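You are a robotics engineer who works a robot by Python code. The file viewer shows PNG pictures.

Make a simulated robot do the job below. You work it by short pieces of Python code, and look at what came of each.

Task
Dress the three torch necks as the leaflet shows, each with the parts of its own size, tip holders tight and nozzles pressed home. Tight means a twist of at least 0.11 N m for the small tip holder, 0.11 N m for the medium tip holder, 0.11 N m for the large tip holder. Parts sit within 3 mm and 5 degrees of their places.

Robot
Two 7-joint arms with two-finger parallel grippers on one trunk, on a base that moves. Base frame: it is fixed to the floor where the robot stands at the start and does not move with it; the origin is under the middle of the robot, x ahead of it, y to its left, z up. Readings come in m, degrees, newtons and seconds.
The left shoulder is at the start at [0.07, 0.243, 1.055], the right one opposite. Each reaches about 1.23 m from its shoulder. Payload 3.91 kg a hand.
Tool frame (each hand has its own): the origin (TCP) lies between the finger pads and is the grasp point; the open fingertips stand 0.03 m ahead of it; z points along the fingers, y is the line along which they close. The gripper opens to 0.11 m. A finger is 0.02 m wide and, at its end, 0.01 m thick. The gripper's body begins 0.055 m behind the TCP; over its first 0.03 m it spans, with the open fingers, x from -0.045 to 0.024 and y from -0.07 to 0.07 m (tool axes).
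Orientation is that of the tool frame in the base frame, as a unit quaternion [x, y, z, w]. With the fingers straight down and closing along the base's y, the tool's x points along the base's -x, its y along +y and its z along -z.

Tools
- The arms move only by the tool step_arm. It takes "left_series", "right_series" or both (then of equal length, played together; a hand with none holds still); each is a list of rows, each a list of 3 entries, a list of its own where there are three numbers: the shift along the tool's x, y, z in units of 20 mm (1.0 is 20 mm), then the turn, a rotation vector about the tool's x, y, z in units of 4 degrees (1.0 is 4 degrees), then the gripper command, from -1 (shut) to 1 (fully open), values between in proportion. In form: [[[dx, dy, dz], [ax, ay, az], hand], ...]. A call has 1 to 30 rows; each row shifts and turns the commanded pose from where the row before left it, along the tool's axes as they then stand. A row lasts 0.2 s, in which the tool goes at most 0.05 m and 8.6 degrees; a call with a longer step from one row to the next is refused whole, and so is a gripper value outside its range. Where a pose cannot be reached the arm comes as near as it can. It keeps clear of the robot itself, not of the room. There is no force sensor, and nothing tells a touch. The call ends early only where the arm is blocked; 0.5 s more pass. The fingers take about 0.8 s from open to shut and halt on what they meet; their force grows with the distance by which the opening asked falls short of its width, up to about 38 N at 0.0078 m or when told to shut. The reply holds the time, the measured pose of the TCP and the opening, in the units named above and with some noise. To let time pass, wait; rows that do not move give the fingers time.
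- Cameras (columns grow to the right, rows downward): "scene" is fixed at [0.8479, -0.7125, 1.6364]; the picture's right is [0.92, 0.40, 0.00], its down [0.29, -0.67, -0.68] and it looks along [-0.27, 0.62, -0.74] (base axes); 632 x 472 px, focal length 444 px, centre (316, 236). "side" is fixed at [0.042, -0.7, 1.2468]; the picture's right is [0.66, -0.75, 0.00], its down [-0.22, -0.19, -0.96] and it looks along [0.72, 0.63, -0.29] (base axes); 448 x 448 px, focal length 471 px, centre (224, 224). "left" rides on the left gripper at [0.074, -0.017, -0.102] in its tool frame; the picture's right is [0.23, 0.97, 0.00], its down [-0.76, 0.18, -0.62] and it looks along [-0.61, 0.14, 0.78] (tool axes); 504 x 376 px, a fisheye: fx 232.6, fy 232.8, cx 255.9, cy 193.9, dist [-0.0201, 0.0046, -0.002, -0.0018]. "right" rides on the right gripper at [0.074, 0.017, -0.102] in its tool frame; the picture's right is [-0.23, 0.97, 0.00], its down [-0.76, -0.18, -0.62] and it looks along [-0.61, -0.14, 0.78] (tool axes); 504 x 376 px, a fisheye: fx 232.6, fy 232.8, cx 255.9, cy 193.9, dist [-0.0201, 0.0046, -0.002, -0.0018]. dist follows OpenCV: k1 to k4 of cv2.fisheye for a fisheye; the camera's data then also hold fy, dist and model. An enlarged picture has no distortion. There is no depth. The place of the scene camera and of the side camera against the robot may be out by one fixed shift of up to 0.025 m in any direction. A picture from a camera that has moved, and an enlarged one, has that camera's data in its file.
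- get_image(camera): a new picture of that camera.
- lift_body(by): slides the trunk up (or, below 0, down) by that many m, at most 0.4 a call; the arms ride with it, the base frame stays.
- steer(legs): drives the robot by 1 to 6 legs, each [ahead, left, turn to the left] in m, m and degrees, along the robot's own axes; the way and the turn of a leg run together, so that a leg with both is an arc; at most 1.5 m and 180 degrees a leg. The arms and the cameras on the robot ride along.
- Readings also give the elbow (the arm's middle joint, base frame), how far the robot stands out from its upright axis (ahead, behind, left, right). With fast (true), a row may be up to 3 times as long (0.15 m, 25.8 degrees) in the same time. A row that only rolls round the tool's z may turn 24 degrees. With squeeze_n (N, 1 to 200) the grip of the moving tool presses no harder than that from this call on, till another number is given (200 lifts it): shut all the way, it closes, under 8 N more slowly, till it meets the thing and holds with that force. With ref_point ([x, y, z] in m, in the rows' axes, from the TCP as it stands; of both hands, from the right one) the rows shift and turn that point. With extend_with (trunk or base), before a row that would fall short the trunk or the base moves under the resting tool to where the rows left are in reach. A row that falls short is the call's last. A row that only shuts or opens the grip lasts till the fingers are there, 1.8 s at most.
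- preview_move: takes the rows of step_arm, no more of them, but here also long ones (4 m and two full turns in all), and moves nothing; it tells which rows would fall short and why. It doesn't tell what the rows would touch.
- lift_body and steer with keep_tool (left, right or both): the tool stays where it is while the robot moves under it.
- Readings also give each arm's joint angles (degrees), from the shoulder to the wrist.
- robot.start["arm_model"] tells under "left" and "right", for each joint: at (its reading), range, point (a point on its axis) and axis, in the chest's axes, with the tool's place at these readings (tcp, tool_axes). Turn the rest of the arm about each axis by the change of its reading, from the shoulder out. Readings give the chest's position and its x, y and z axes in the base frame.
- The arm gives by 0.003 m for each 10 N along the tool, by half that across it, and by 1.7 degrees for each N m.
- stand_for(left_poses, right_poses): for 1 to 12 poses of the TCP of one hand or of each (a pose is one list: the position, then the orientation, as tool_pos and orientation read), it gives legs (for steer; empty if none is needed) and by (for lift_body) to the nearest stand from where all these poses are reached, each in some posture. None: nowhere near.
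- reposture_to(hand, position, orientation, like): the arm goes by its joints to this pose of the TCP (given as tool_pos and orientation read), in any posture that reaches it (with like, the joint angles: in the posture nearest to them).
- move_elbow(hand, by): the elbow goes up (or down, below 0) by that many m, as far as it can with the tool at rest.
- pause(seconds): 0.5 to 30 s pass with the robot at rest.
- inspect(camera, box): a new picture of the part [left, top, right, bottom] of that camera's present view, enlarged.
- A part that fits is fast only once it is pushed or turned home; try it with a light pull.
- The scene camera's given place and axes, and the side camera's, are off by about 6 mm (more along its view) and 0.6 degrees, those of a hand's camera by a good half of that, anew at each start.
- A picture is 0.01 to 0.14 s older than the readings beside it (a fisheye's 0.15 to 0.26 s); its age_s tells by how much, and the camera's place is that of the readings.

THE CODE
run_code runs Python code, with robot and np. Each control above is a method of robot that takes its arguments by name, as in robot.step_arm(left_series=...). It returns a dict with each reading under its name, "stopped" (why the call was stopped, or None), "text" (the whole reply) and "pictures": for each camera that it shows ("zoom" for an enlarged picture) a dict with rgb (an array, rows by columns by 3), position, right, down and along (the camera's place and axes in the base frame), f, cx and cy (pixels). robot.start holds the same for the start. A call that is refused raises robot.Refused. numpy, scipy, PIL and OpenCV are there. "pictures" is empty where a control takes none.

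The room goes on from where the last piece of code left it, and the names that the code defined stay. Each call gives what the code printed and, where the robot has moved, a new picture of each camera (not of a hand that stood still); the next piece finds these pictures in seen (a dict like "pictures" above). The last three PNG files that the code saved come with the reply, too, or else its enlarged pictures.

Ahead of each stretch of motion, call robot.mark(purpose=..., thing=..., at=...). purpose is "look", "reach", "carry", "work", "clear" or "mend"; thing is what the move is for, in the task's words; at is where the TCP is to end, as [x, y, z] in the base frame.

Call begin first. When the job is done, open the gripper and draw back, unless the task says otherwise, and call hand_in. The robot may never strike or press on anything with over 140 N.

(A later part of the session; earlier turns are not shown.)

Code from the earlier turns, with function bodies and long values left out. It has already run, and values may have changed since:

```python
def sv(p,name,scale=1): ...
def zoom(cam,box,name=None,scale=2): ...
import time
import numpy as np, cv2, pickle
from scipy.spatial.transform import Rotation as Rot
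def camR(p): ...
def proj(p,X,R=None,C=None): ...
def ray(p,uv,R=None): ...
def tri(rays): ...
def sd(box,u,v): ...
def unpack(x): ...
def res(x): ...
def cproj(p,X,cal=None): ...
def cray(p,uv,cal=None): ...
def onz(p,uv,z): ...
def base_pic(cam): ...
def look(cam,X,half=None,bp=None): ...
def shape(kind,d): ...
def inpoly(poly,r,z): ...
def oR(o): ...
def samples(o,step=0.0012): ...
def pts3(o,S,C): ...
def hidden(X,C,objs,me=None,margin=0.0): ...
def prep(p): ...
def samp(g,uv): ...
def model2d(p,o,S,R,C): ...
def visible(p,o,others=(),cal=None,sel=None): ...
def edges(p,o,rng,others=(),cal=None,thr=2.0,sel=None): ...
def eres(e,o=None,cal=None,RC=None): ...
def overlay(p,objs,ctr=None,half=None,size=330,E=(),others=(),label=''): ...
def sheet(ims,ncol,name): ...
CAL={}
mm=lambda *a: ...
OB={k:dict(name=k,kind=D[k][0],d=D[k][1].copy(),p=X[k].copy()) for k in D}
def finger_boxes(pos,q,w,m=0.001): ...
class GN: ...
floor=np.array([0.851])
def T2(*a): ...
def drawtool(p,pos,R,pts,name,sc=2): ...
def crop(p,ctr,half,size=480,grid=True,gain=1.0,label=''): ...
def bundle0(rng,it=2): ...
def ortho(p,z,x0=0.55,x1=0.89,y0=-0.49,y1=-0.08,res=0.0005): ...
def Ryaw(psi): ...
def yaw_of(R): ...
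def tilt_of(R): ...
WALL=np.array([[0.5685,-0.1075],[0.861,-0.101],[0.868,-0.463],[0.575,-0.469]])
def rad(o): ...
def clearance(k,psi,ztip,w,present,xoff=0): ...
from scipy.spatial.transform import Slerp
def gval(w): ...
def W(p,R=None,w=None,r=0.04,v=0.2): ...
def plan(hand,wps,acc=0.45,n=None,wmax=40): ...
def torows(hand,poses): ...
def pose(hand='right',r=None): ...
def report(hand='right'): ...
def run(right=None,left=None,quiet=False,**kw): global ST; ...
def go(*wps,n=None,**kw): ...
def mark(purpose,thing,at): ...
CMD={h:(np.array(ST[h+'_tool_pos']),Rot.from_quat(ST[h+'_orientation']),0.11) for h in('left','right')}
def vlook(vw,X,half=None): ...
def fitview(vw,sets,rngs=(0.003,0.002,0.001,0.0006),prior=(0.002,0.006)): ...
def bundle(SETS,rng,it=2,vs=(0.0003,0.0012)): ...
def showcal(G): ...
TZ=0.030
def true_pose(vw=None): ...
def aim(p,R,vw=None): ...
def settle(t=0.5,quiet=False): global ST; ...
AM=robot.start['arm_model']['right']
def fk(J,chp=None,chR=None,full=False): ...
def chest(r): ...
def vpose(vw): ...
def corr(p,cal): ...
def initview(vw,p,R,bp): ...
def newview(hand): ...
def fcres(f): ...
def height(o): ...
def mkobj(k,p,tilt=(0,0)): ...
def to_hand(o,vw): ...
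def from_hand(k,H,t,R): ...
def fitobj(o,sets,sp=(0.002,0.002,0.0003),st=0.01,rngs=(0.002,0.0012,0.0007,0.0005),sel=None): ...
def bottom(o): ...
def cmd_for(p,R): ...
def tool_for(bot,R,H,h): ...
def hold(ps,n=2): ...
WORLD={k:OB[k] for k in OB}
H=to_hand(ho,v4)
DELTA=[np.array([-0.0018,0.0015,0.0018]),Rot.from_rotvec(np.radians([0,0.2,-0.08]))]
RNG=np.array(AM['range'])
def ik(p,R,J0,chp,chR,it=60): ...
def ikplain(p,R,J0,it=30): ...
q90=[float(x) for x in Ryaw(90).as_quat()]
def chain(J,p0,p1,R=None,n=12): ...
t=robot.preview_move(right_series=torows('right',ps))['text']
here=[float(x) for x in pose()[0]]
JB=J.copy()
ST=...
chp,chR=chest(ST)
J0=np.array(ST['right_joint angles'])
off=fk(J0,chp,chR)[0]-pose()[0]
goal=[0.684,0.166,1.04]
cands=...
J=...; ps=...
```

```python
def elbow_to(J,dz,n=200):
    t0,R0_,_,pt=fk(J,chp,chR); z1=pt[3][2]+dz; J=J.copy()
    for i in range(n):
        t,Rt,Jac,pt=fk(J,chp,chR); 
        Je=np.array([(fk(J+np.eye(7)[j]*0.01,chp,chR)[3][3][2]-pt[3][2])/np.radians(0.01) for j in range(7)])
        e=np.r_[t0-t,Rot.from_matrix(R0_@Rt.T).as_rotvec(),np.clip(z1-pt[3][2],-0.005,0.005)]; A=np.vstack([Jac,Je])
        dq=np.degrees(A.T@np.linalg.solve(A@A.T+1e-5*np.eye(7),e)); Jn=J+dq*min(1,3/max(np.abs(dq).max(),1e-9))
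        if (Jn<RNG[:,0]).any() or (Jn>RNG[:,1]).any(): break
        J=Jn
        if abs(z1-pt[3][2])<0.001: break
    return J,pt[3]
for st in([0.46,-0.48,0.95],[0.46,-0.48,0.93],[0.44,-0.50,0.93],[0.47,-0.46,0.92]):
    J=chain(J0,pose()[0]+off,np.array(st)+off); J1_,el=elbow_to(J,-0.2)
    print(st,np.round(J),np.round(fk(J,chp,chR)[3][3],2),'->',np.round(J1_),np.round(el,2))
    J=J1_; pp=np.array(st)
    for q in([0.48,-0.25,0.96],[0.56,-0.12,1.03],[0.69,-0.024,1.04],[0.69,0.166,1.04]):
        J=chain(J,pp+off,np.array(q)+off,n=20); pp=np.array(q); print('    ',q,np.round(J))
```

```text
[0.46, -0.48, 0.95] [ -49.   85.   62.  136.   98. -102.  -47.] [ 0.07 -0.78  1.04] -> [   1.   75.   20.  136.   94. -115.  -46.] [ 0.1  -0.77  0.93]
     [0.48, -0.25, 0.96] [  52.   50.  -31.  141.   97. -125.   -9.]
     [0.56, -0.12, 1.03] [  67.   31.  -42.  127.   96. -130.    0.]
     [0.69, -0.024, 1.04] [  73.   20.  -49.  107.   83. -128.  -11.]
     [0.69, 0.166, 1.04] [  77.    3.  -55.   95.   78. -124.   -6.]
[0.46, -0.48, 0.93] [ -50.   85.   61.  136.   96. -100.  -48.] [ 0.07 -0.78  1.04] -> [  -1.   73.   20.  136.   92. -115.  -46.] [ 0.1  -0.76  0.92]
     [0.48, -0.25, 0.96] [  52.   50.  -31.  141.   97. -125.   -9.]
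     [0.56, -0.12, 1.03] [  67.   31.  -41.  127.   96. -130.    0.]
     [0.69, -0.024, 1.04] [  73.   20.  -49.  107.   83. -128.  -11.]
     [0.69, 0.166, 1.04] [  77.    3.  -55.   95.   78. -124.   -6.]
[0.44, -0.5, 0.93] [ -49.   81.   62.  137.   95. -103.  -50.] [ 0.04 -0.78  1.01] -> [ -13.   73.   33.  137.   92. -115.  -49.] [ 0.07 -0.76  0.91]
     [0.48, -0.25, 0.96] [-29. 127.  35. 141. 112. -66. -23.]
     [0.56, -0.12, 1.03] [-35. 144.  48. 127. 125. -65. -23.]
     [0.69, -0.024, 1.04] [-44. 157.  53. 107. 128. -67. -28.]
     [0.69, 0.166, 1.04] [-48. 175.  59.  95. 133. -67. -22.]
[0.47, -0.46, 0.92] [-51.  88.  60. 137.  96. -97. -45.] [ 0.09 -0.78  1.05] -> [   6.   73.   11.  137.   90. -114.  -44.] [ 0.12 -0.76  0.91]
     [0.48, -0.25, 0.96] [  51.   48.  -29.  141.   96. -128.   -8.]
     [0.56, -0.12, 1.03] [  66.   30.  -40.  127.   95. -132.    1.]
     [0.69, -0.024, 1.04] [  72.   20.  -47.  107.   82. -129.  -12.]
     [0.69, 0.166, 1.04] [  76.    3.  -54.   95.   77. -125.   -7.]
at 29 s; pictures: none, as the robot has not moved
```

```python
chp0=chp.copy()
for up in(0.15,0.2):
    J=J0.copy(); chp=chp0.copy(); tcp=fk(J,chp,chR)[0]
    for s in np.linspace(0,up,11)[1:]:
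        chp=chp0+[0,0,s]; J=ikplain(tcp,Ryaw(90),J,5)
    for dz in(-0.15,-0.2):
        J1_,el=elbow_to(J,dz); print(up,np.round(J),np.round(fk(J,chp,chR)[3][3],2),'->',np.round(J1_),np.round(el,2))
        Jx=J1_; pp=tcp-off
        for q in([0.55,-0.3,1.04],[0.62,-0.15,1.04],[0.69,-0.024,1.04],[0.69,0.166,1.04],[0.69,0.166,1.10],[0.83,-0.4,1.0],[0.61,-0.43,0.89],[0.585,-0.29,0.89]):
            Jx=chain(Jx,pp+off,np.array(q)+off,n=20); pp=np.array(q); print('    ',q,np.round(Jx),np.round(fk(Jx,chp,chR)[3][3],2))
AMr=AM; AM=robot.start['arm_model']['left']; chp=chp0.copy()
J=np.array(ST['left_joint angles']); tcp,Rt,_,_=fk(J,chp,chR)
for s in np.linspace(0,0.2,5)[1:]:
    chp=chp0+[0,0,s]; J=ikplain(tcp,Rot.from_matrix(Rt),J,10); print('left',s,np.round(J))
AM=AMr; chp=chp0
```

```text
0.15 [-52.  86.  59. 136.  93. -96. -47.] [ 0.07 -0.78  1.19] -> [   0.   71.   16.  136.   87. -115.  -47.] [ 0.1  -0.75  1.04]
     [0.55, -0.3, 1.04] [  40.   51.  -26.  134.   81. -124.  -27.] [ 0.32 -0.65  0.96]
     [0.62, -0.15, 1.04] [  51.   33.  -39.  124.   74. -128.  -19.] [ 0.45 -0.51  0.94]
     [0.69, -0.024, 1.04] [  58.   20.  -47.  111.   67. -126.  -19.] [ 0.52 -0.4   0.95]
     [0.69, 0.166, 1.04] [  62.    3.  -54.   98.   62. -124.  -13.] [ 0.56 -0.24  0.98]
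     [0.69, 0.166, 1.1] [  66.    1.  -52.   97.   65. -127.  -11.] [ 0.57 -0.22  1.01]
     [0.83, -0.4, 1.0] [  56.   46.  -40.   93.   66. -113.  -58.] [ 0.41 -0.61  1.01]
     [0.61, -0.43, 0.89] [ 29.  66. -32. 121.  72. -99. -49.] [ 0.21 -0.73  1.02]
     [0.585, -0.29, 0.89] [  34.   54.  -39.  128.   67. -108.  -34.] [ 0.28 -0.66  0.95]
0.15 [-52.  86.  59. 136.  93. -96. -47.] [ 0.07 -0.78  1.19] -> [  -0.   71.   16.  136.   87. -114.  -47.] [ 0.1  -0.75  1.04]
     [0.55, -0.3, 1.04] [  40.   52.  -27.  134.   81. -124.  -27.] [ 0.32 -0.65  0.97]
     [0.62, -0.15, 1.04] [  51.   33.  -40.  124.   74. -128.  -19.] [ 0.45 -0.51  0.94]
     [0.69, -0.024, 1.04] [  58.   20.  -47.  111.   67. -126.  -19.] [ 0.52 -0.4   0.96]
     [0.69, 0.166, 1.04] [  62.    3.  -55.   98.   62. -123.  -13.] [ 0.56 -0.24  0.98]
     [0.69, 0.166, 1.1] [  66.    1.  -52.   97.   65. -127.  -11.] [ 0.57 -0.22  1.01]
     [0.83, -0.4, 1.0] [  56.   46.  -40.   93.   66. -113.  -58.] [ 0.41 -0.61  1.01]
     [0.61, -0.43, 0.89] [ 29.  66. -33. 121.  72. -99. -49.] [ 0.21 -0.73  1.02]
     [0.585, -0.29, 0.89] [  34.   54.  -39.  128.   67. -108.  -34.] [ 0.28 -0.66  0.95]
0.2 [-55.  85.  55. 136.  88. -92. -48.] [ 0.07 -0.78  1.23] -> [  -8.   70.   16.  136.   82. -110.  -49.] [ 0.08 -0.75  1.08]
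     [0.55, -0.3, 1.04] [  34.   52.  -27.  134.   75. -121.  -30.] [ 0.29 -0.65  0.99]
     [0.62, -0.15, 1.04] [  46.   33.  -40.  124.   68. -126.  -23.] [ 0.42 -0.51  0.96]
     [0.69, -0.024, 1.04] [  53.   20.  -47.  111.   62. -124.  -22.] [ 0.5  -0.4   0.97]
     [0.69, 0.166, 1.04] [  57.    3.  -54.   98.   56. -122.  -16.] [ 0.54 -0.24  0.99]
     [0.69, 0.166, 1.1] [  61.    1.  -52.   98.   59. -126.  -14.] [ 0.55 -0.22  1.02]
     [0.83, -0.4, 1.0] [  51.   45.  -38.   92.   63. -111.  -60.] [ 0.4  -0.6   1.03]
     [0.61, -0.43, 0.89] [ 24.  64. -32. 119.  67. -97. -50.] [ 0.2  -0.72  1.04]
     [0.585, -0.29, 0.89] [  29.   52.  -38.  126.   61. -106.  -37.] [ 0.26 -0.65  0.97]
0.2 [-55.  85.  55. 136.  88. -92. -48.] [ 0.07 -0.78  1.23] -> [  -4.   66.   15.  136.   80. -115.  -50.] [ 0.09 -0.74  1.04]
     [0.55, -0.3, 1.04] [  32.   49.  -24.  134.   74. -124.  -31.] [ 0.29 -0.64  0.97]
     [0.62, -0.15, 1.04] [  44.   31.  -37.  124.   66. -128.  -24.] [ 0.42 -0.5   0.94]
     [0.69, -0.024, 1.04] [  52.   19.  -45.  111.   60. -126.  -23.] [ 0.49 -0.39  0.96]
     [0.69, 0.166, 1.04] [  56.    2.  -53.   98.   54. -124.  -17.] [ 0.53 -0.23  0.98]
     [0.69, 0.166, 1.1] [  59.    0.  -50.   98.   57. -128.  -15.] [ 0.55 -0.21  1.01]
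     [0.83, -0.4, 1.0] [  50.   44.  -36.   92.   61. -112.  -61.] [ 0.4  -0.6   1.02]
     [0.61, -0.43, 0.89] [ 22.  62. -28. 119.  66. -99. -51.] [ 0.2  -0.71  1.02]
     [0.585, -0.29, 0.89] [  27.   51.  -35.  126.   60. -108.  -38.] [ 0.26 -0.65  0.95]
left 0.05 [  86.   86.  -70.  142.  -83.   65. -172.]
left 0.1 [  82.   87.  -74.  143.  -89.   60. -172.]
left 0.15000000000000002 [  78.   87.  -78.  144.  -95.   55. -172.]
left 0.2 [  74.   87.  -82.  143. -102.   51. -171.]
at 29 s; pictures: none, as the robot has not moved
```

```python
end=np.array([0.475,-0.43,0.95])
likes=[]
for j1 in(100,70,45,20):
    JB=ikplain(end+off,Ryaw(90),[j1,78,12-j1,137,97,-102,-40]); likes.append(JB)
    F=[fk(J0+(JB-J0)*s,chp,chR) for s in np.linspace(0,1,31)]; T=np.array([f[0]-off for f in F])
    print(np.round(JB),np.round(T.min(0),3),np.round(T.max(0),3),np.round(F[-1][3][3],2))
for JB in likes:
    if JB[5]<-114.5: continue
    mark('mend','large (red) ring: change the arm posture',end)
    try:
        t0=time.time(); ST=robot.reposture_to(hand='right',position=[float(x) for x in end],orientation=q90,like=[float(round(x,1)) for x in JB]); print(np.round(JB),time.time()-t0,ST['stopped'],ST['text']); break
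    except robot.Refused as e: print('refused',e,time.time()-t0)
```

```text
[100.  88. -87. 137.  99. -98. -40.] [ 0.469 -0.476  0.95 ] [ 0.476 -0.43   1.051] [ 0.12 -0.78  1.07]
[ 69.  88. -57. 137.  99. -99. -40.] [ 0.469 -0.476  0.95 ] [ 0.475 -0.43   1.051] [ 0.12 -0.78  1.06]
[  44.   86.  -31.  137.   99. -101.  -40.] [ 0.469 -0.476  0.95 ] [ 0.475 -0.43   1.051] [ 0.13 -0.78  1.05]
[  25.   80.   -9.  137.   97. -108.  -39.] [ 0.462 -0.482  0.95 ] [ 0.475 -0.43   1.051] [ 0.14 -0.77  0.99]
[100.  88. -87. 137.  99. -98. -40.] 16.488954544067383 None clock: 39.2
left_tool_pos: [0.5187, 0.3005, 1.049]
left_orientation: [0.402, 0.864, -0.126, 0.275]
left_gripper_width: 0.1099
left_joint angles: [90.5, 83.9, -67.2, 140.1, -77.4, 69.6, -171.0]
left_elbow: [0.1594, 0.775, 1.0687]
right_tool_pos: [0.4754, -0.4269, 0.9462]
right_orientation: [0.707, -0.707, -0.001, 0.004]
right_gripper_width: 0.0356
right_joint angles: [-16.6, 94.3, 26.7, 137.3, 100.2, -93.8, -40.8]
right_elbow: [0.1168, -0.7794, 1.1021]
trunk travel left (down, up): [-0.5, 0.44]
robot x, y, heading: [0.0003, 0.0004, -0.0]
stands out: [0.584, 0.27, 0.861, 0.868]
chest position: [0.0034, -0.0001, 1.0536]
chest axes: [[1.0, 0.0002, -0.0048], [-0.0002, 1.0, 0.0004], [0.0048, -0.0004, 1.0]]
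at 39 s; pictures: scene, right, side
```

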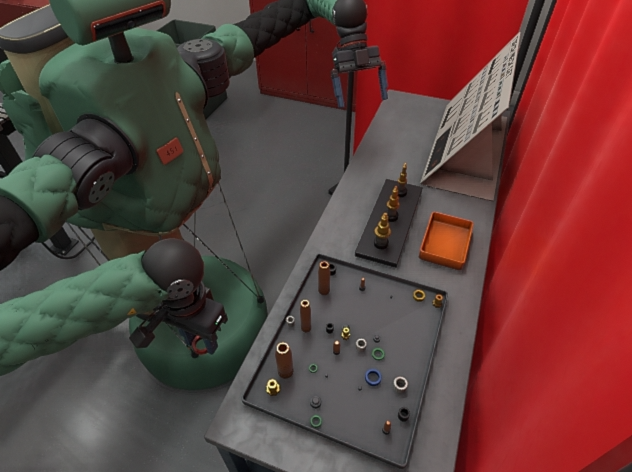

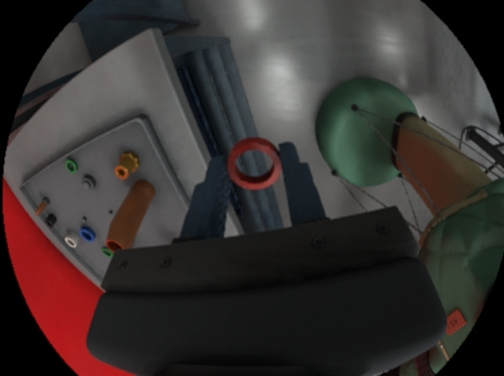

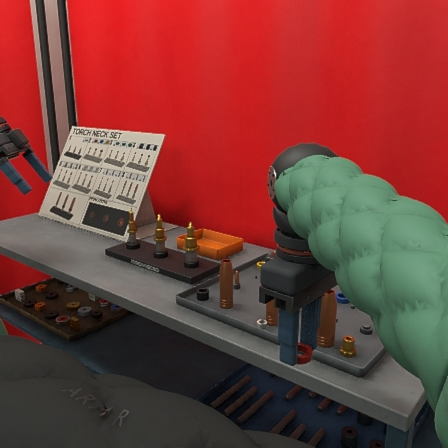

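```python
CMD['right']=(end.copy(),Ryaw(90),0.0)
chp,chR=chest(ST); J0=np.array(ST['right_joint angles']); off=fk(J0,chp,chR)[0]-pose()[0]
print('elbow down now',[np.round(x,2) for x in elbow_to(J0,-0.17)])
for st in([0.46,-0.47,0.93],[0.45,-0.48,0.92],[0.47,-0.48,0.91],[0.46,-0.5,0.90]):
    J=chain(J0,pose()[0]+off,np.array(st)+off); J1_,el=elbow_to(J,-0.15)
    print(st,np.round(J),np.round(fk(J,chp,chR)[3][3],2),'->',np.round(J1_),np.round(el,2))
cands={'direct':[W([0.5,-0.3,1.0]),W([0.6,-0.15,1.05]),W(goal)],
'low':[W([0.45,-0.5,0.90],r=0.02),W([0.46,-0.3,0.90],r=0.05),W([0.56,-0.12,1.03]),W(goal)],
'low2':[W([0.43,-0.55,0.88],r=0.02),W([0.45,-0.3,0.86],r=0.05),W([0.52,-0.15,1.03]),W(goal)]}
for n,w in cands.items():
    ps=plan('right',w); J=J0.copy(); Js=[]
    for q in ps:
        J=chain(J,fk(J,chp,chR)[0],q[0]+off,n=5); Js.append(np.round(J[[0,1,2,5]]))
    print(n,len(ps),[list(map(int,j)) for j in Js[::3]])
    print('   ',robot.preview_move(right_series=torows('right',ps[:30]))['text'])
```

```text
elbow down now [array([-63.05,  92.03,  74.7 , 137.3 ,  99.23, -97.23, -40.23]), array([ 0.12, -0.78,  1.07])]
[0.46, -0.47, 0.93] [ -15.   82.   29.  137.   95. -105.  -46.] [ 0.08 -0.78  0.99] -> [   1.   74.   18.  137.   92. -115.  -45.] [ 0.1  -0.76  0.92]
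[0.45, -0.48, 0.92] [ -16.   78.   31.  137.   93. -109.  -47.] [ 0.07 -0.77  0.95] -> [  -6.   72.   24.  137.   91. -115.  -47.] [ 0.08 -0.76  0.9 ]
[0.47, -0.48, 0.91] [ -17.   81.   28.  135.   92. -104.  -48.] [ 0.08 -0.78  0.98] -> [  -0.   72.   17.  135.   89. -114.  -48.] [ 0.1  -0.76  0.9 ]
[0.46, -0.5, 0.9] [ -18.   76.   31.  135.   89. -108.  -51.] [ 0.06 -0.77  0.94] -> [  -8.   71.   25.  135.   87. -115.  -51.] [ 0.07 -0.76  0.89]
direct 20 [[-17, 96, 27, -93], [-24, 114, 34, -79], [-31, 130, 43, -71], [-36, 143, 49, -69], [-41, 155, 54, -66], [-46, 167, 58, -66], [-48, 174, 59, -67]]
    right hand would fall short: row 14, 15, 16, 17, 18, 19, 20 (row 14: joint 1, 2 at its end (1 is at the shoulder); short by 0.041 m and 0.0 degrees; another posture of the arm reaches the last pose; with extend_with the robot looks for a place from which the rows are in reach)
low 24 [[-16, 92, 27, -96], [-17, 80, 27, -104], [-25, 109, 25, -75], [-33, 127, 38, -66], [-36, 139, 47, -66], [-40, 151, 54, -65], [-45, 162, 58, -66], [-48, 172, 60, -68]]
    right hand would fall short: row 18, 19, 20, 21, 22, 23, 24 (row 18: joint 1, 2 at its end (1 is at the shoulder); short by 0.04 m and 0.0 degrees; another posture of the arm reaches the last pose; with extend_with the robot looks for a place from which the rows are in reach)
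low2 28 [[-16, 92, 27, -96], [-20, 70, 36, -114], [-17, 76, 26, -106], [-27, 111, 21, -70], [-33, 127, 35, -64], [-33, 136, 45, -66], [-37, 148, 52, -64], [-42, 160, 56, -64], [-47, 170, 59, -66], [-49, 174, 60, -68]]
    right hand would fall short: row 10, 22, 23, 24, 25, 26, 27, 28 (row 10: joint 4 at its end (1 is at the shoulder); short by 0.028 m and 0.0 degrees; another posture of the arm reaches the last pose; with extend_with the robot looks for a place from which the rows are in reach)
at 39 s; pictures: scene, side
```

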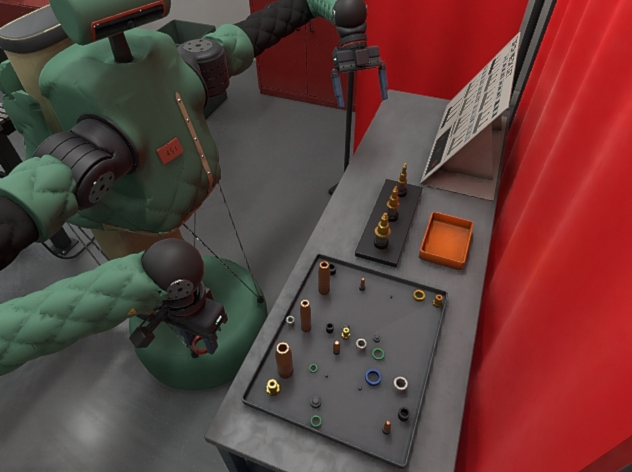

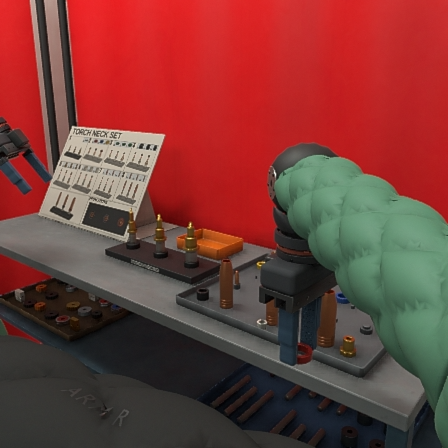

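```python
mark('mend','large (red) ring: change the arm posture',[0.47,-0.475,0.915])
go(W([0.47,-0.475,0.915]))
ST=robot.move_elbow(hand='right',by=-0.09); print(ST['text'])
chp,chR=chest(ST); J0=np.array(ST['right_joint angles']); off=fk(J0,chp,chR)[0]-pose()[0]
cands={'a':[W([0.50,-0.30,0.92],r=0.04),W([0.55,-0.15,1.0]),W([0.69,-0.024,1.04]),W(goal)],
'b':[W([0.51,-0.38,0.92],r=0.03),W([0.53,-0.25,0.97]),W([0.66,-0.08,1.04]),W(goal)]}
for n,w in cands.items():
    ps=plan('right',w); print(n,len(ps),robot.preview_move(right_series=torows('right',ps[:30]))['text'])
```

```text
right t=40.5 pos [ 0.4709 -0.474   0.9156] err mm [0.9 1.  0.6] rot err [-0.08  0.24 -0.32] yaw 89.7 w 35.6 J [  -7.2   79.6   20.3  135.7   91.9 -106.4  -46.2] 
clock: 41.6
left_tool_pos: [0.5179, 0.3002, 1.0506]
left_orientation: [0.402, 0.864, -0.127, 0.275]
left_gripper_width: 0.1099
left_joint angles: [90.4, 83.9, -67.3, 140.2, -77.5, 69.5, -171.0]
left_elbow: [0.1616, 0.7759, 1.0708]
right_tool_pos: [0.4717, -0.4748, 0.9159]
right_orientation: [-0.706, 0.708, 0.001, -0.002]
right_gripper_width: 0.0356
right_joint angles: [2.6, 71.4, 15.0, 135.9, 89.0, -115.5, -46.2]
right_elbow: [0.1143, -0.7597, 0.8952]
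trunk travel left (down, up): [-0.5, 0.44]
robot x, y, heading: [0.0003, 0.0004, -0.0]
stands out: [0.585, 0.27, 0.861, 0.855]
chest position: [0.0052, -0.0004, 1.0558]
chest axes: [[1.0, -0.0001, -0.0049], [0.0001, 1.0, 0.0003], [0.0049, -0.0003, 1.0]]
a 22 every row is in reach
b 21 every row is in reach
at 42 s; pictures: scene, right, side
```

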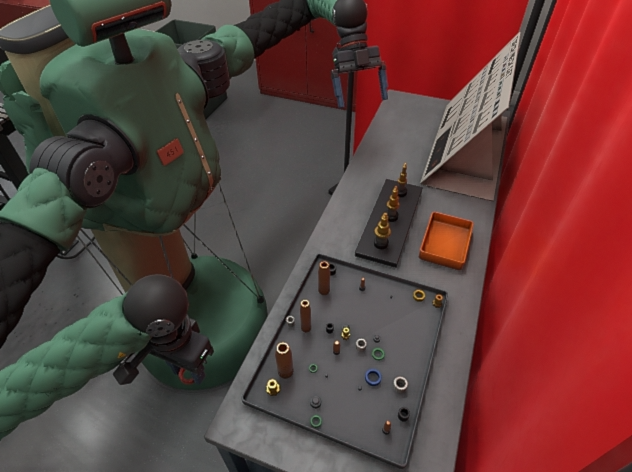

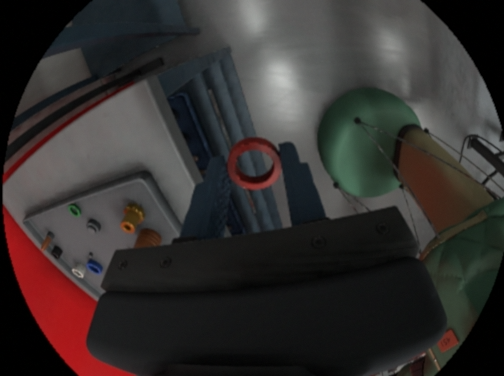

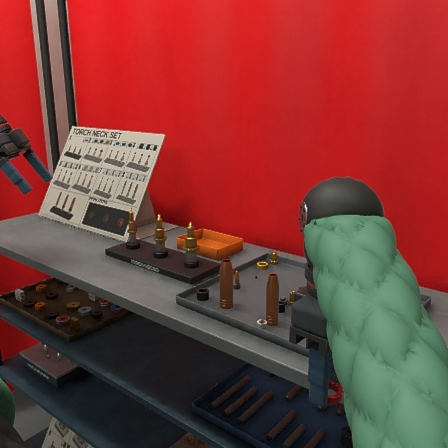

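```python
ps=plan('right',[W([0.50,-0.30,0.92],r=0.04),W([0.55,-0.15,1.0],r=0.06),W([0.69,-0.025,1.035])])
t=robot.preview_move(right_series=torows('right',ps))['text']; print(t); assert 'every row' in t
mark('carry','large (red) ring',[0.69,-0.025,1.035])
run(right=ps)
print(ST['right_elbow'])
ST=robot.move_elbow(hand='right',by=float(1.2-ST['right_elbow'][2])); report(); print(ST['text'])
```

```text
every row is in reach
right t=46.3 pos [ 0.6895 -0.0251  1.0359] err mm [-0.5 -0.1  0.9] rot err [-0.08  0.24 -0.32] yaw 89.7 w 35.6 J [  98.5   31.9  -80.4  108.1  101.1 -100.9  -11.9] 
[0.5428, -0.4976, 1.1303]
right t=47.2 pos [ 0.689  -0.0249  1.0363] err mm [-1.   0.1  1.3] rot err [-0.16  0.16 -0.16] yaw 89.8 w 35.4 J [106.3  32.5 -90.2 108.2 105.5 -93.7 -13.6] 
clock: 47.2
left_tool_pos: [0.5198, 0.3025, 1.0489]
left_orientation: [0.402, 0.864, -0.127, 0.276]
left_gripper_width: 0.1099
left_joint angles: [91.1, 83.8, -67.4, 140.5, -77.4, 69.7, -170.6]
left_elbow: [0.1628, 0.7779, 1.0685]
right_tool_pos: [0.689, -0.0249, 1.0363]
right_orientation: [-0.706, 0.708, 0.0, -0.002]
right_gripper_width: 0.0354
right_joint angles: [106.3, 32.5, -90.2, 108.2, 105.5, -93.7, -13.6]
right_elbow: [0.5266, -0.505, 1.1905]
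trunk travel left (down, up): [-0.5, 0.44]
robot x, y, heading: [0.0003, 0.0004, -0.0]
stands out: [0.745, 0.27, 0.864, 0.574]
chest position: [0.0086, 0.0027, 1.0551]
chest axes: [[1.0, 0.0001, -0.0073], [-0.0001, 1.0, -0.0027], [0.0073, 0.0027, 1.0]]
at 47 s; pictures: scene, right, side
```

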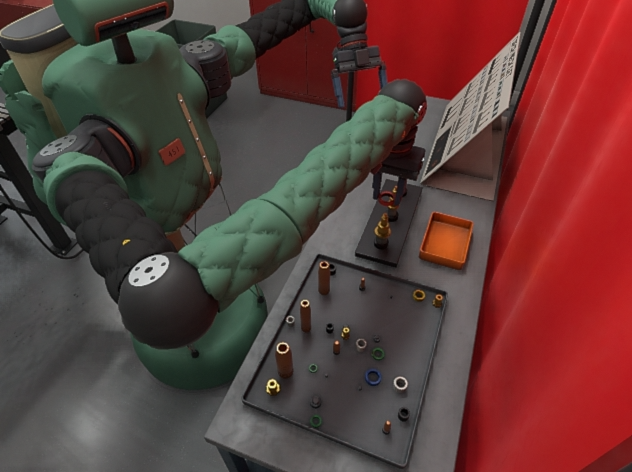

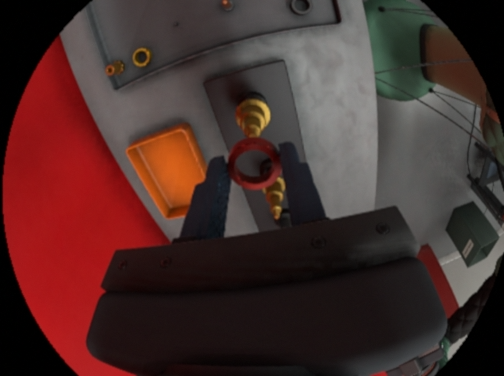

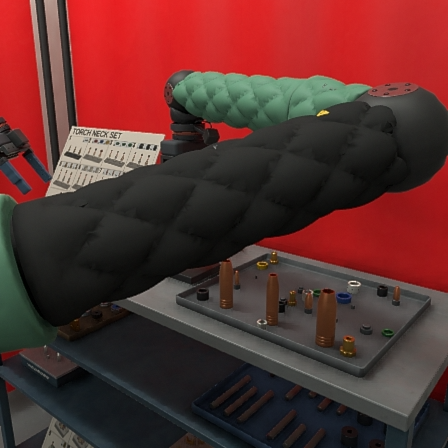

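```python
lib=r'''
def tiles(vw,pts,half=None):
    return [p for p in(vlook(vw,x,half) for x in pts) if p is not None]
def stack(sz): return [o for n,o in WORLD.items() if n=='neck'+sz or (n[-1]==sz and o.get('on'))]
def measure(k,H,show=True,left=True,side=False,gain=1.3):
    "pose of the held part against its neck, from the hand, left and scene cameras"
    global DELTA
    sz=k[-1]; nk=OB['neck'+sz]; vh=newview('right'); ho=from_hand(k,H,*vpose(vh)); Wl=list(WORLD.values()); h=height(ho)
    ctr=ho['p']-[0,0,min(h,0.03)*0.6]
    if h>0.05: ctr=bottom(ho)+[0,0,0.005]
    P=tiles(vh,[ctr,nk['p']-[0,0,0.06]],40)
    if h>0.05: P+=tiles(vh,[ho['p']-[0,0,0.02]],50)
    sets=[(p,o,Wl+vh['fb']+[ho]) for p in P for o in stack(sz)]
    oth=OB['neck'+{'L':'M','M':'L','S':'M'}[sz]]; q=vlook(vh,oth['p']-[0,0,0.055],40)
    if q is not None: sets+=[(q,o,Wl+vh['fb']+[ho]) for o in stack(oth['name'][-1])]
    for it in range(2):
        fitview(vh,sets,rngs=(0.002,0.001) if it==0 else(0.0007,0.0005),prior=(0.0006,0.0012))
        ho2=from_hand(k,H,*vpose(vh)); ho['p'][:]=ho2['p']; ho['tilt'][:]=ho2['tilt']
    t,R=vpose(vh); fb=finger_boxes(t,R.as_quat(),vh['w']+0.0015,0.0008); pred=ho['p'].copy()
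    hs=[(p,Wl+fb) for p in P]; pics=[P[0]]
    if left:
        vL=newview('left'); pl=vlook(vL,ctr-[0,0,0.015],40); pl2=vlook(vL,OB['neck'+('S' if sz!='S' else 'L')]['p']-[0,0,0.04],40)
        if LEFTPOSE: vL['c'][:]=np.r_[LEFTPOSE[0]-vL['tcp'],(LEFTPOSE[1]*vL['R'].inv()).as_rotvec()]*0
        ls=[(p,o,Wl+fb+vL['fb']+[ho]) for p in(pl,pl2) for s_ in 'SML' for o in stack(s_)]
        fitview(vL,ls,prior=(0.0008,0.002)); hs.append((pl,Wl+fb+vL['fb'])); pics.append(pl)
    ps_=look('scene',ctr-[0,0,0.01]); hs.append((ps_,Wl+fb)); pics.append(ps_)
    if side: pd=look('side',ctr-[0,0,0.01]); hs.append((pd,Wl+fb)); pics.append(pd)
    E,G=fitobj(ho,hs,sp=(0.0006,0.0006,0.0005),st=0.01,rngs=(0.0012,0.0007,0.0005))
    b=bottom(ho); off=b-nk['p']
    print(k,'bottom-neck top mm',np.round(off*1000,2),'tilt deg',np.round(np.degrees(ho['tilt']),2),'moved vs pred',np.round((ho['p']-pred)*1000,2),'sd',np.round(G.sd('p')*1000,2))
    s=''
    for e in E:
        Rc,C=corr(e['p'],CAL); d=ho['p']-C; n=np.array([-d[1],d[0],0]); n/=np.linalg.norm(n)
        o2=dict(ho); r0=eres(e); o2['p']=ho['p']+n*1e-4; Jn=(eres(e,o2)-r0)/1e-4; w=1/(1+(r0*e['mpp']/0.00015)**2)
        s+=f" {e['p']['cam']}(n={len(r0)}) {-(w*Jn)@r0/((w*Jn)@Jn)*1000:+.2f}"
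    DELTA=[t-CMD['right'][0],R*CMD['right'][1].inv()]
    print('  lateral residuals mm:',s,'| view c',np.round(vh['c'][:3]*1000,2),np.round(np.degrees(vh['c'][3:]),2),'DELTA',np.round(DELTA[0]*1000,2),np.round(np.degrees(DELTA[1].as_rotvec()),2))
    if show:
        ims=[overlay(p,[ho]+stack(sz),ctr-[0,0,0.006],0.032,420,others=fb+Wl) for p in pics]
        sheet([(255*(m/255.)**(1/gain)).astype(np.uint8) for m in ims],len(ims),'a.png')
    return dict(off=off,ho=ho,H=to_hand(ho,vh),vh=vh,t=t,R=R,pics=pics,sets=sets,fb=fb)
LEFTPOSE=None
def check(ps):
    t=robot.preview_move(right_series=torows('right',ps[:30]))['text']
    if 'every row' not in t: raise RuntimeError(t)
'''
open('lib9.py','w').write(lib); exec(lib)
k='ringL'
m=measure(k,H)
```

```text
ringL bottom-neck top mm [-1.12  1.78 38.76] tilt deg [ 0.29 -0.25] moved vs pred [-0.06  0.25 -0.02] sd [0.03 0.04 0.04]
  lateral residuals mm:  right(n=163) -0.02 right(n=59) -0.02 left(n=135) +0.02 scene(n=145) +0.13 | view c [0.96 0.45 0.43] [-0.01 -0.02 -0.01] DELTA [-0.26  0.86  1.14] [-0.18  0.15 -0.2 ]
at 47 s; pictures: a.png
```

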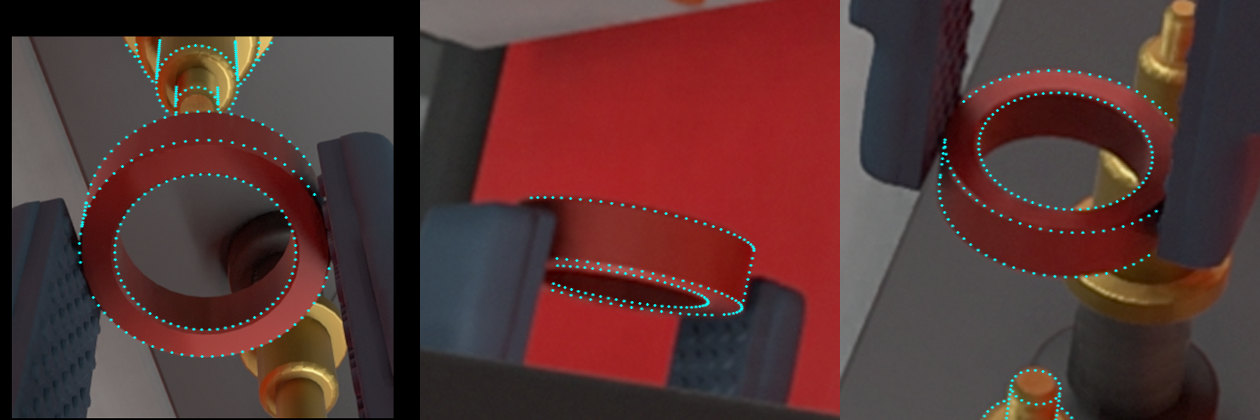

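```python
lib=r'''
def lower(m,zrel,v=0.06,lat=(0,0),frac=0.4,n=1,tilt=False):
    "bring the held part's bottom onto the neck's axis, at zrel from the stud's top"
    c=CMD['right']; d=np.array([-m['off'][0]+lat[0],-m['off'][1]+lat[1],zrel-m['off'][2]]); R=c[1]
    if tilt:
        t=m['ho']['tilt']; Q=Rot.from_rotvec([t[1],-t[0],0]); R=Q*c[1]; arm=bottom(m['ho'])-m['t']; d-=Q.apply(arm)-arm
    mid=c[0]+d*[1,1,frac]
    return hold(plan('right',[W(mid,R,r=0.01,v=v),W(c[0]+d,v=v)]),n)
'''
open('lib10.py','w').write(lib); exec(lib)
H=m['H']; ps=lower(m,-0.0284,v=0.07); check(ps)
mark('carry','large (red) ring',ps[-1][0])
run(right=ps); settle(quiet=True)
m=measure(k,H)
```

```text
right t=48.7 pos [ 0.6903 -0.0268  0.9682] err mm [-0.82 -0.02  0.36] rot err [-0.24  0.24 -0.32] yaw 89.7 w 35.4 J [102.4  33.  -92.7 110.  100.9 -90.3 -12.9] 
ringL bottom-neck top mm [  0.03  -0.15 -27.94] tilt deg [ 0.33 -0.17] moved vs pred [-0.01 -0.14  0.28] sd [0.03 0.04 0.05]
  lateral residuals mm:  right(n=143) +0.00 right(n=124) -0.02 left(n=108) -0.03 scene(n=131) -0.00 | view c [ 0.34 -0.42  1.17] [-0.05  0.03 -0.02] DELTA [-0.19  0.86  1.32] [-0.16  0.2  -0.21]
at 49 s; pictures: scene, right, side, a.png
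```

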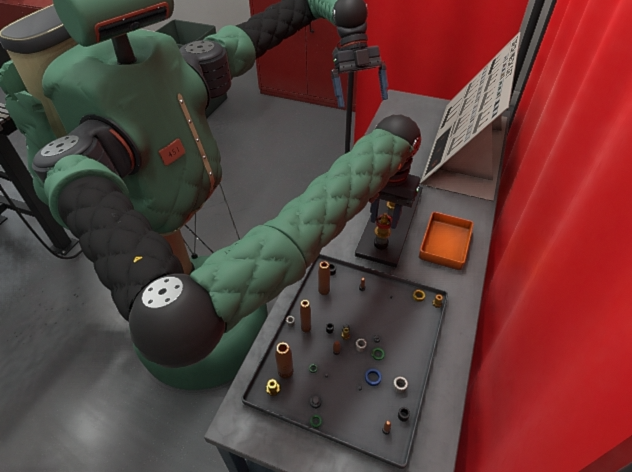

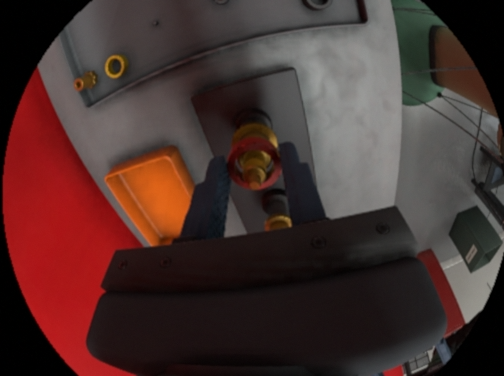

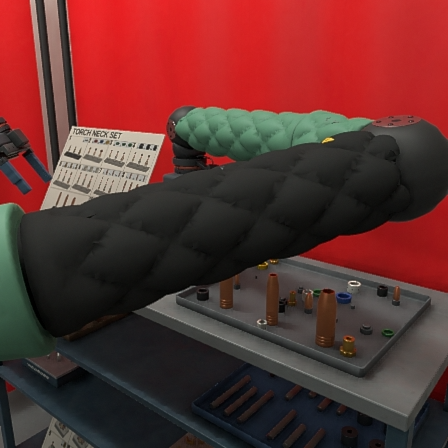

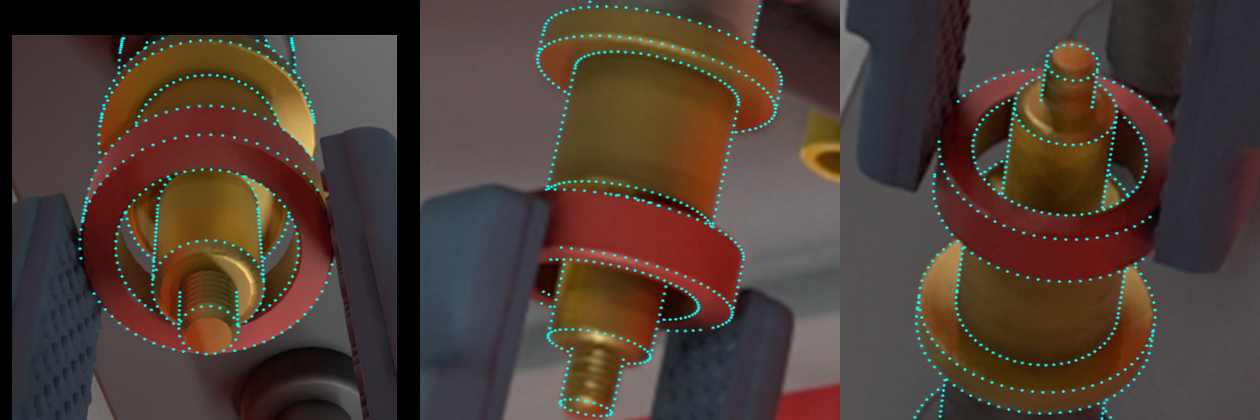

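```python
ps=lower(m,-0.0523,v=0.03); H=m['H']
mark('carry','large (red) ring',ps[-1][0])
run(right=ps); settle(quiet=True)
m=measure(k,H)
```

```text
right t=50.6 pos [ 0.6901 -0.0264  0.9455] err mm [-0.99  0.23  2.02] rot err [-0.16  0.   -0.16] yaw 89.8 w 35.8 J [101.6  33.2 -94.1 110.7  99.4 -88.6 -12.7] 
ringL bottom-neck top mm [ -0.6   -0.56 -51.96] tilt deg [ 0.07 -0.02] moved vs pred [-0.05 -0.06  0.25] sd [0.03 0.05 0.07]
  lateral residuals mm:  right(n=100) -0.00 right(n=100) -0.00 left(n=75) +0.04 scene(n=94) +0.05 | view c [ 0.33 -0.18 -0.06] [-0.08  0.04  0.04] DELTA [-0.83  0.39  1.41] [-0.19  0.09 -0.16]
at 51 s; pictures: scene, right, side, a.png
```

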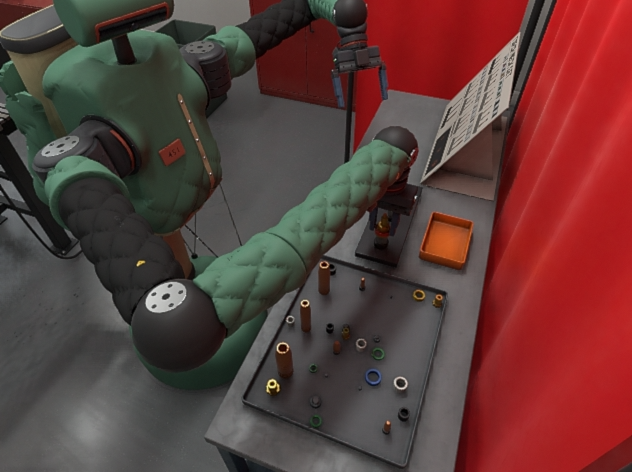

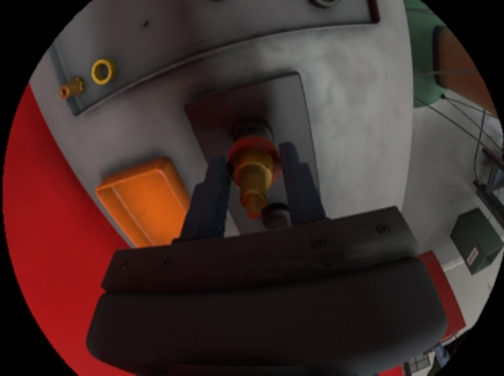

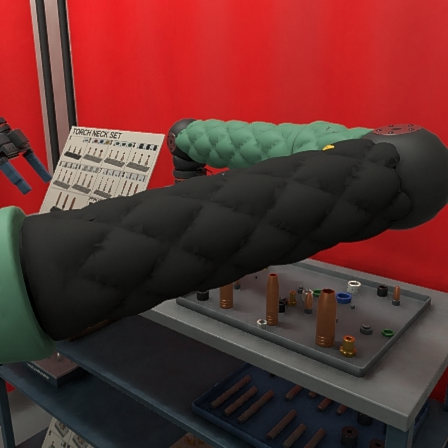

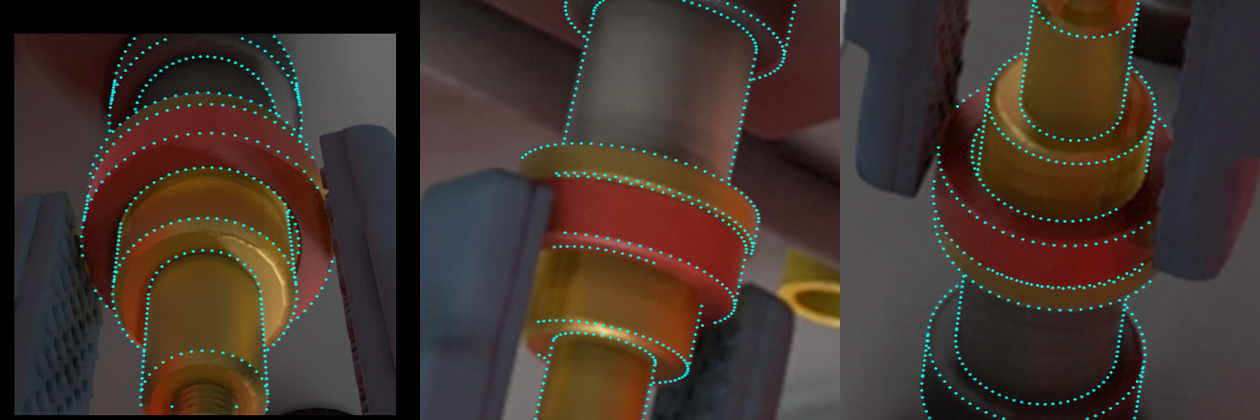

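```python
lib=r'''
PEGS=[((0.6958,-0.4212),0.0095,0.866),((0.7562,-0.26),0.007,0.866),((0.6928,-0.2605),0.008,0.866),((0.7554,-0.157),0.0025,0.862),((0.6955,-0.3702),0.003,0.862),((0.7589,-0.3687),0.0035,0.862)]
WALLZ=0.8665
def cylinders(skip=()):
    cyl=[(np.array(a),b,z,'peg') for a,b,z in PEGS]
    for n,o in WORLD.items():
        if n in skip: continue
        x=o['p'][:2]; z=o['p'][2]; d=o['d']
        if o['kind']=='neck': cyl+=[(x,d[0],z,n),(x,d[2],z-d[1],n),(x,d[4],z-d[3],n),(x,d[6],z-d[5],n)]
        elif o['kind']=='hld': cyl+=[(x,d[0],z,n),(x,d[3],z-0.016,n)]
        elif o['kind']=='noz': cyl+=[(x,d[0]+0.001,z,n),(x,d[2],z-0.006,n)]
        else: cyl.append((x,rad(o),z,n))
    return cyl
def posclear(p,R,w,cyl,held=None,heldskip=()):
    M=R.as_matrix()[:2,:2]; c=p[:2]; zt=p[2]-0.03; best=(1,'')
    boxes=[(0,s*(w/2+0.0055),0.010,0.0055,zt) for s in(1,-1)]+[(0,s*(w/2+0.008),0.013,0.008,zt+0.028) for s in(1,-1)]+[(0,0,0.021,0.06,zt+0.085),(-0.033,0,0.014,0.025,zt+0.098),(0.08,0.017,0.025,0.025,zt+0.115)]
    A=np.array([q[0] for q in cyl]); rr=np.array([q[1] for q in cyl]); zz=np.array([q[2] for q in cyl]); Lc=(A-c)@M
    for i,(bx,by,hx,hy,zb) in enumerate(boxes):
        d=np.maximum(np.linalg.norm(np.maximum(np.abs(Lc-[bx,by])-[hx,hy],0),axis=1)-rr,zb-zz); j=d.argmin()
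        if d[j]<best[0]: best=(d[j],cyl[j][3]+'/'+['finger','finger','upfinger','upfinger','body','motor','cam'][i])
        if zb<WALLZ+0.01 and c[1]<-0.09:
            for sx in(1,-1):
                for sy in(1,-1):
                    q=c+M@[bx+sx*hx,by+sy*hy]
                    for i2 in range(4):
                        t=WALL[(i2+1)%4]-WALL[i2]; t=t/np.linalg.norm(t); d=max(-(t[0]*(q-WALL[i2])[1]-t[1]*(q-WALL[i2])[0]),zb-WALLZ)
                        if d<best[0]: best=(d,'wall')
    if held is not None:
        r,zb=held; d=np.maximum(np.linalg.norm(A-c,axis=1)-rr-r,p[2]-zb-zz); d[[q[3] in heldskip for q in cyl]]=1; j=d.argmin()
        if d[j]<best[0]: best=(d[j],cyl[j][3]+'/held')
    return best
def pathclear(ps,skip=(),held=None,heldskip=(),wfix=None,start=0):
    cyl=cylinders(skip); out={}; prev=CMD['right']
    for i,q in enumerate(ps):
        for s in(0.25,0.5,0.75,1):
            if i<start: continue
            d,n=posclear(prev[0]*(1-s)+q[0]*s+DELTA[0],q[1],wfix or max(prev[2]*(1-s)+q[2]*s,0),cyl,held,heldskip)
            if d<out.get(n,(1,))[0]: out[n]=(d,i)
        prev=q
    print('clear:',', '.join(f'{n} {d*1000:.1f}@{i}' for n,(d,i) in sorted(out.items(),key=lambda x:x[1][0])[:5]),'| rows',len(ps))
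    return min([v[0] for v in out.values()]+[1])
def placed(k,ho,zrel):
    nk=OB['neck'+k[-1]]; o=mkobj(k,[ho['p'][0],ho['p'][1],nk['p'][2]+zrel+height(ho)]); o['on']=True; WORLD[k]=o; return o
def topz(sizes='LMS'): return max(o['p'][2] for s in sizes for o in stack(s))
def leave_to(k,psi,w,ztip_hover,wopen,via=None,dxy=(0,0),extra=0.0):
    "open, rise off the neck and go to the hover over part k"
    c=CMD['right']; o=OB[k]; tgt=np.array([o['p'][0]+dxy[0],o['p'][1]+dxy[1],ztip_hover+TZ]); p,R=cmd_for(tgt,Ryaw(psi))
    ztr=topz()+TZ+0.022+extra
    zin=max(p[2]+0.045,0.943+TZ+0.025 if tgt[0]<0.70 else 0)
    CMD['right']=(c[0],c[1],wopen)
    wps=[W([c[0][0],c[0][1],max(ztr,c[0][2]+0.02)],r=0.018,v=0.15)]
    if c[0][1]>0.02: wps.append(W([c[0][0]*0.7+p[0]*0.3,-0.02,max(ztr,c[0][2]+0.02)],Slerp([0,1],Rot.concatenate([c[1],R]))(0.3),r=0.05))
    wps+=[W([p[0],p[1],zin],R,w,r=0.035),W(p,v=0.1)]
    ps=plan('right',wps); CMD['right']=c
    return [(c[0],c[1],wopen)],hold(ps,1),tgt
def neighbours(k,n=2):
    o=OB[k]; c=[(np.linalg.norm(q['p'][:2]-o['p'][:2]),m) for m,q in WORLD.items() if m!=k and not q.get('on') and q['kind']!='neck']
    return [m for d,m in sorted(c) if d<0.16]
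def sight(k,show=True):
    "true pose of the hand against part k and the parts near it"
    global DELTA
    vh=newview('right'); Wl=list(WORLD.values()); o=WORLD[k]; p0=vlook(vh,o['p']-[0,0,0.006],40); sets=[(p0,o,Wl+vh['fb'])]
    for n in neighbours(k):
        if len(sets)>=3: break
        S=visible(vh['bp'],WORLD[n],Wl+vh['fb'])[0]; uv=cproj(vh['bp'],WORLD[n]['p'])
        if len(S)>45 and np.hypot(uv[0]-256,uv[1]-194)<190:
            q=vlook(vh,WORLD[n]['p']-[0,0,0.006],40)
            if q is not None: sets.append((q,WORLD[n],Wl+vh['fb']))
    E=fitview(vh,sets,rngs=(0.002,0.0012,0.0007,0.0005),prior=(0.0006,0.0012))
    t,R=vpose(vh); DELTA=[t-CMD['right'][0],R*CMD['right'][1].inv()]
    o2=mkobj(k,o['p']); fitobj(o2,[(p0,Wl[:0]+vh['fb'])],sp=(0.001,0.001,0.0001),st=0.001,rngs=(0.0007,0.0005))
    print(k,'tool-part xy mm',np.round((t-o['p'])[:2]*1000,2),'tips over floor %.1f'%((t[2]-TZ-floor[0])*1000),'tilt',np.round(tilt_of(R),2),'part shift',np.round((o2['p']-o['p'])*1000,2),'view c',np.round(vh['c'][:3]*1000,2),'DELTA',np.round(DELTA[0]*1000,2),np.round(np.degrees(DELTA[1].as_rotvec()),2),[s[1]['name'] for s in sets])
    if show: sheet([(255*(overlay(p,[o_],o_['p']-[0,0,0.004],0.026,330,others=ot)/255.)**(1/1.3)).astype(np.uint8) for p,o_,ot in sets],3,'a.png')
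    return dict(vh=vh,t=t,R=R,o=o2,sets=sets)
'''
open('lib11.py','w').write(lib); exec(lib)
placed('ringL',m['ho'],-0.0525)
k='ringM'
op,ps,tgt=leave_to(k,90,0.040,floor[0]+0.020,0.047)
pathclear(ps,skip=(),start=0); check(op+ps)
mark('clear','large (red) ring',CMD['right'][0]); run(right=op,quiet=True)
mark('reach','medium (blue) ring',tgt); run(right=ps); settle(quiet=True)
s=sight(k)
```

```text
clear: neckL/finger -7.0@0, ringL/finger -1.9@0, difL/finger 7.0@15, tipL/finger 36.9@11, tipS/finger 58.1@8 | rows 17
right t=56.1 pos [ 0.7762 -0.3419  0.9021] err mm [ 0.54 -1.81 -0.67] rot err [-0.03 -0.24  0.17] yaw 90.3 w 40.7 J [ 97.7  56.9 -95.6 103.2  93.8 -89.3 -44.3] 
ringM tool-part xy mm [ 1.07 -1.08] tips over floor 18.1 tilt [-0.3  -0.15] part shift [-0.   -0.02  0.04] view c [0.01 0.19 0.33] DELTA [ 0.25 -0.69 -0.46] [-0.05 -0.22  0.25] ['ringM', 'difL', 'grnL']
at 57 s; pictures: scene, right, side, a.png
```

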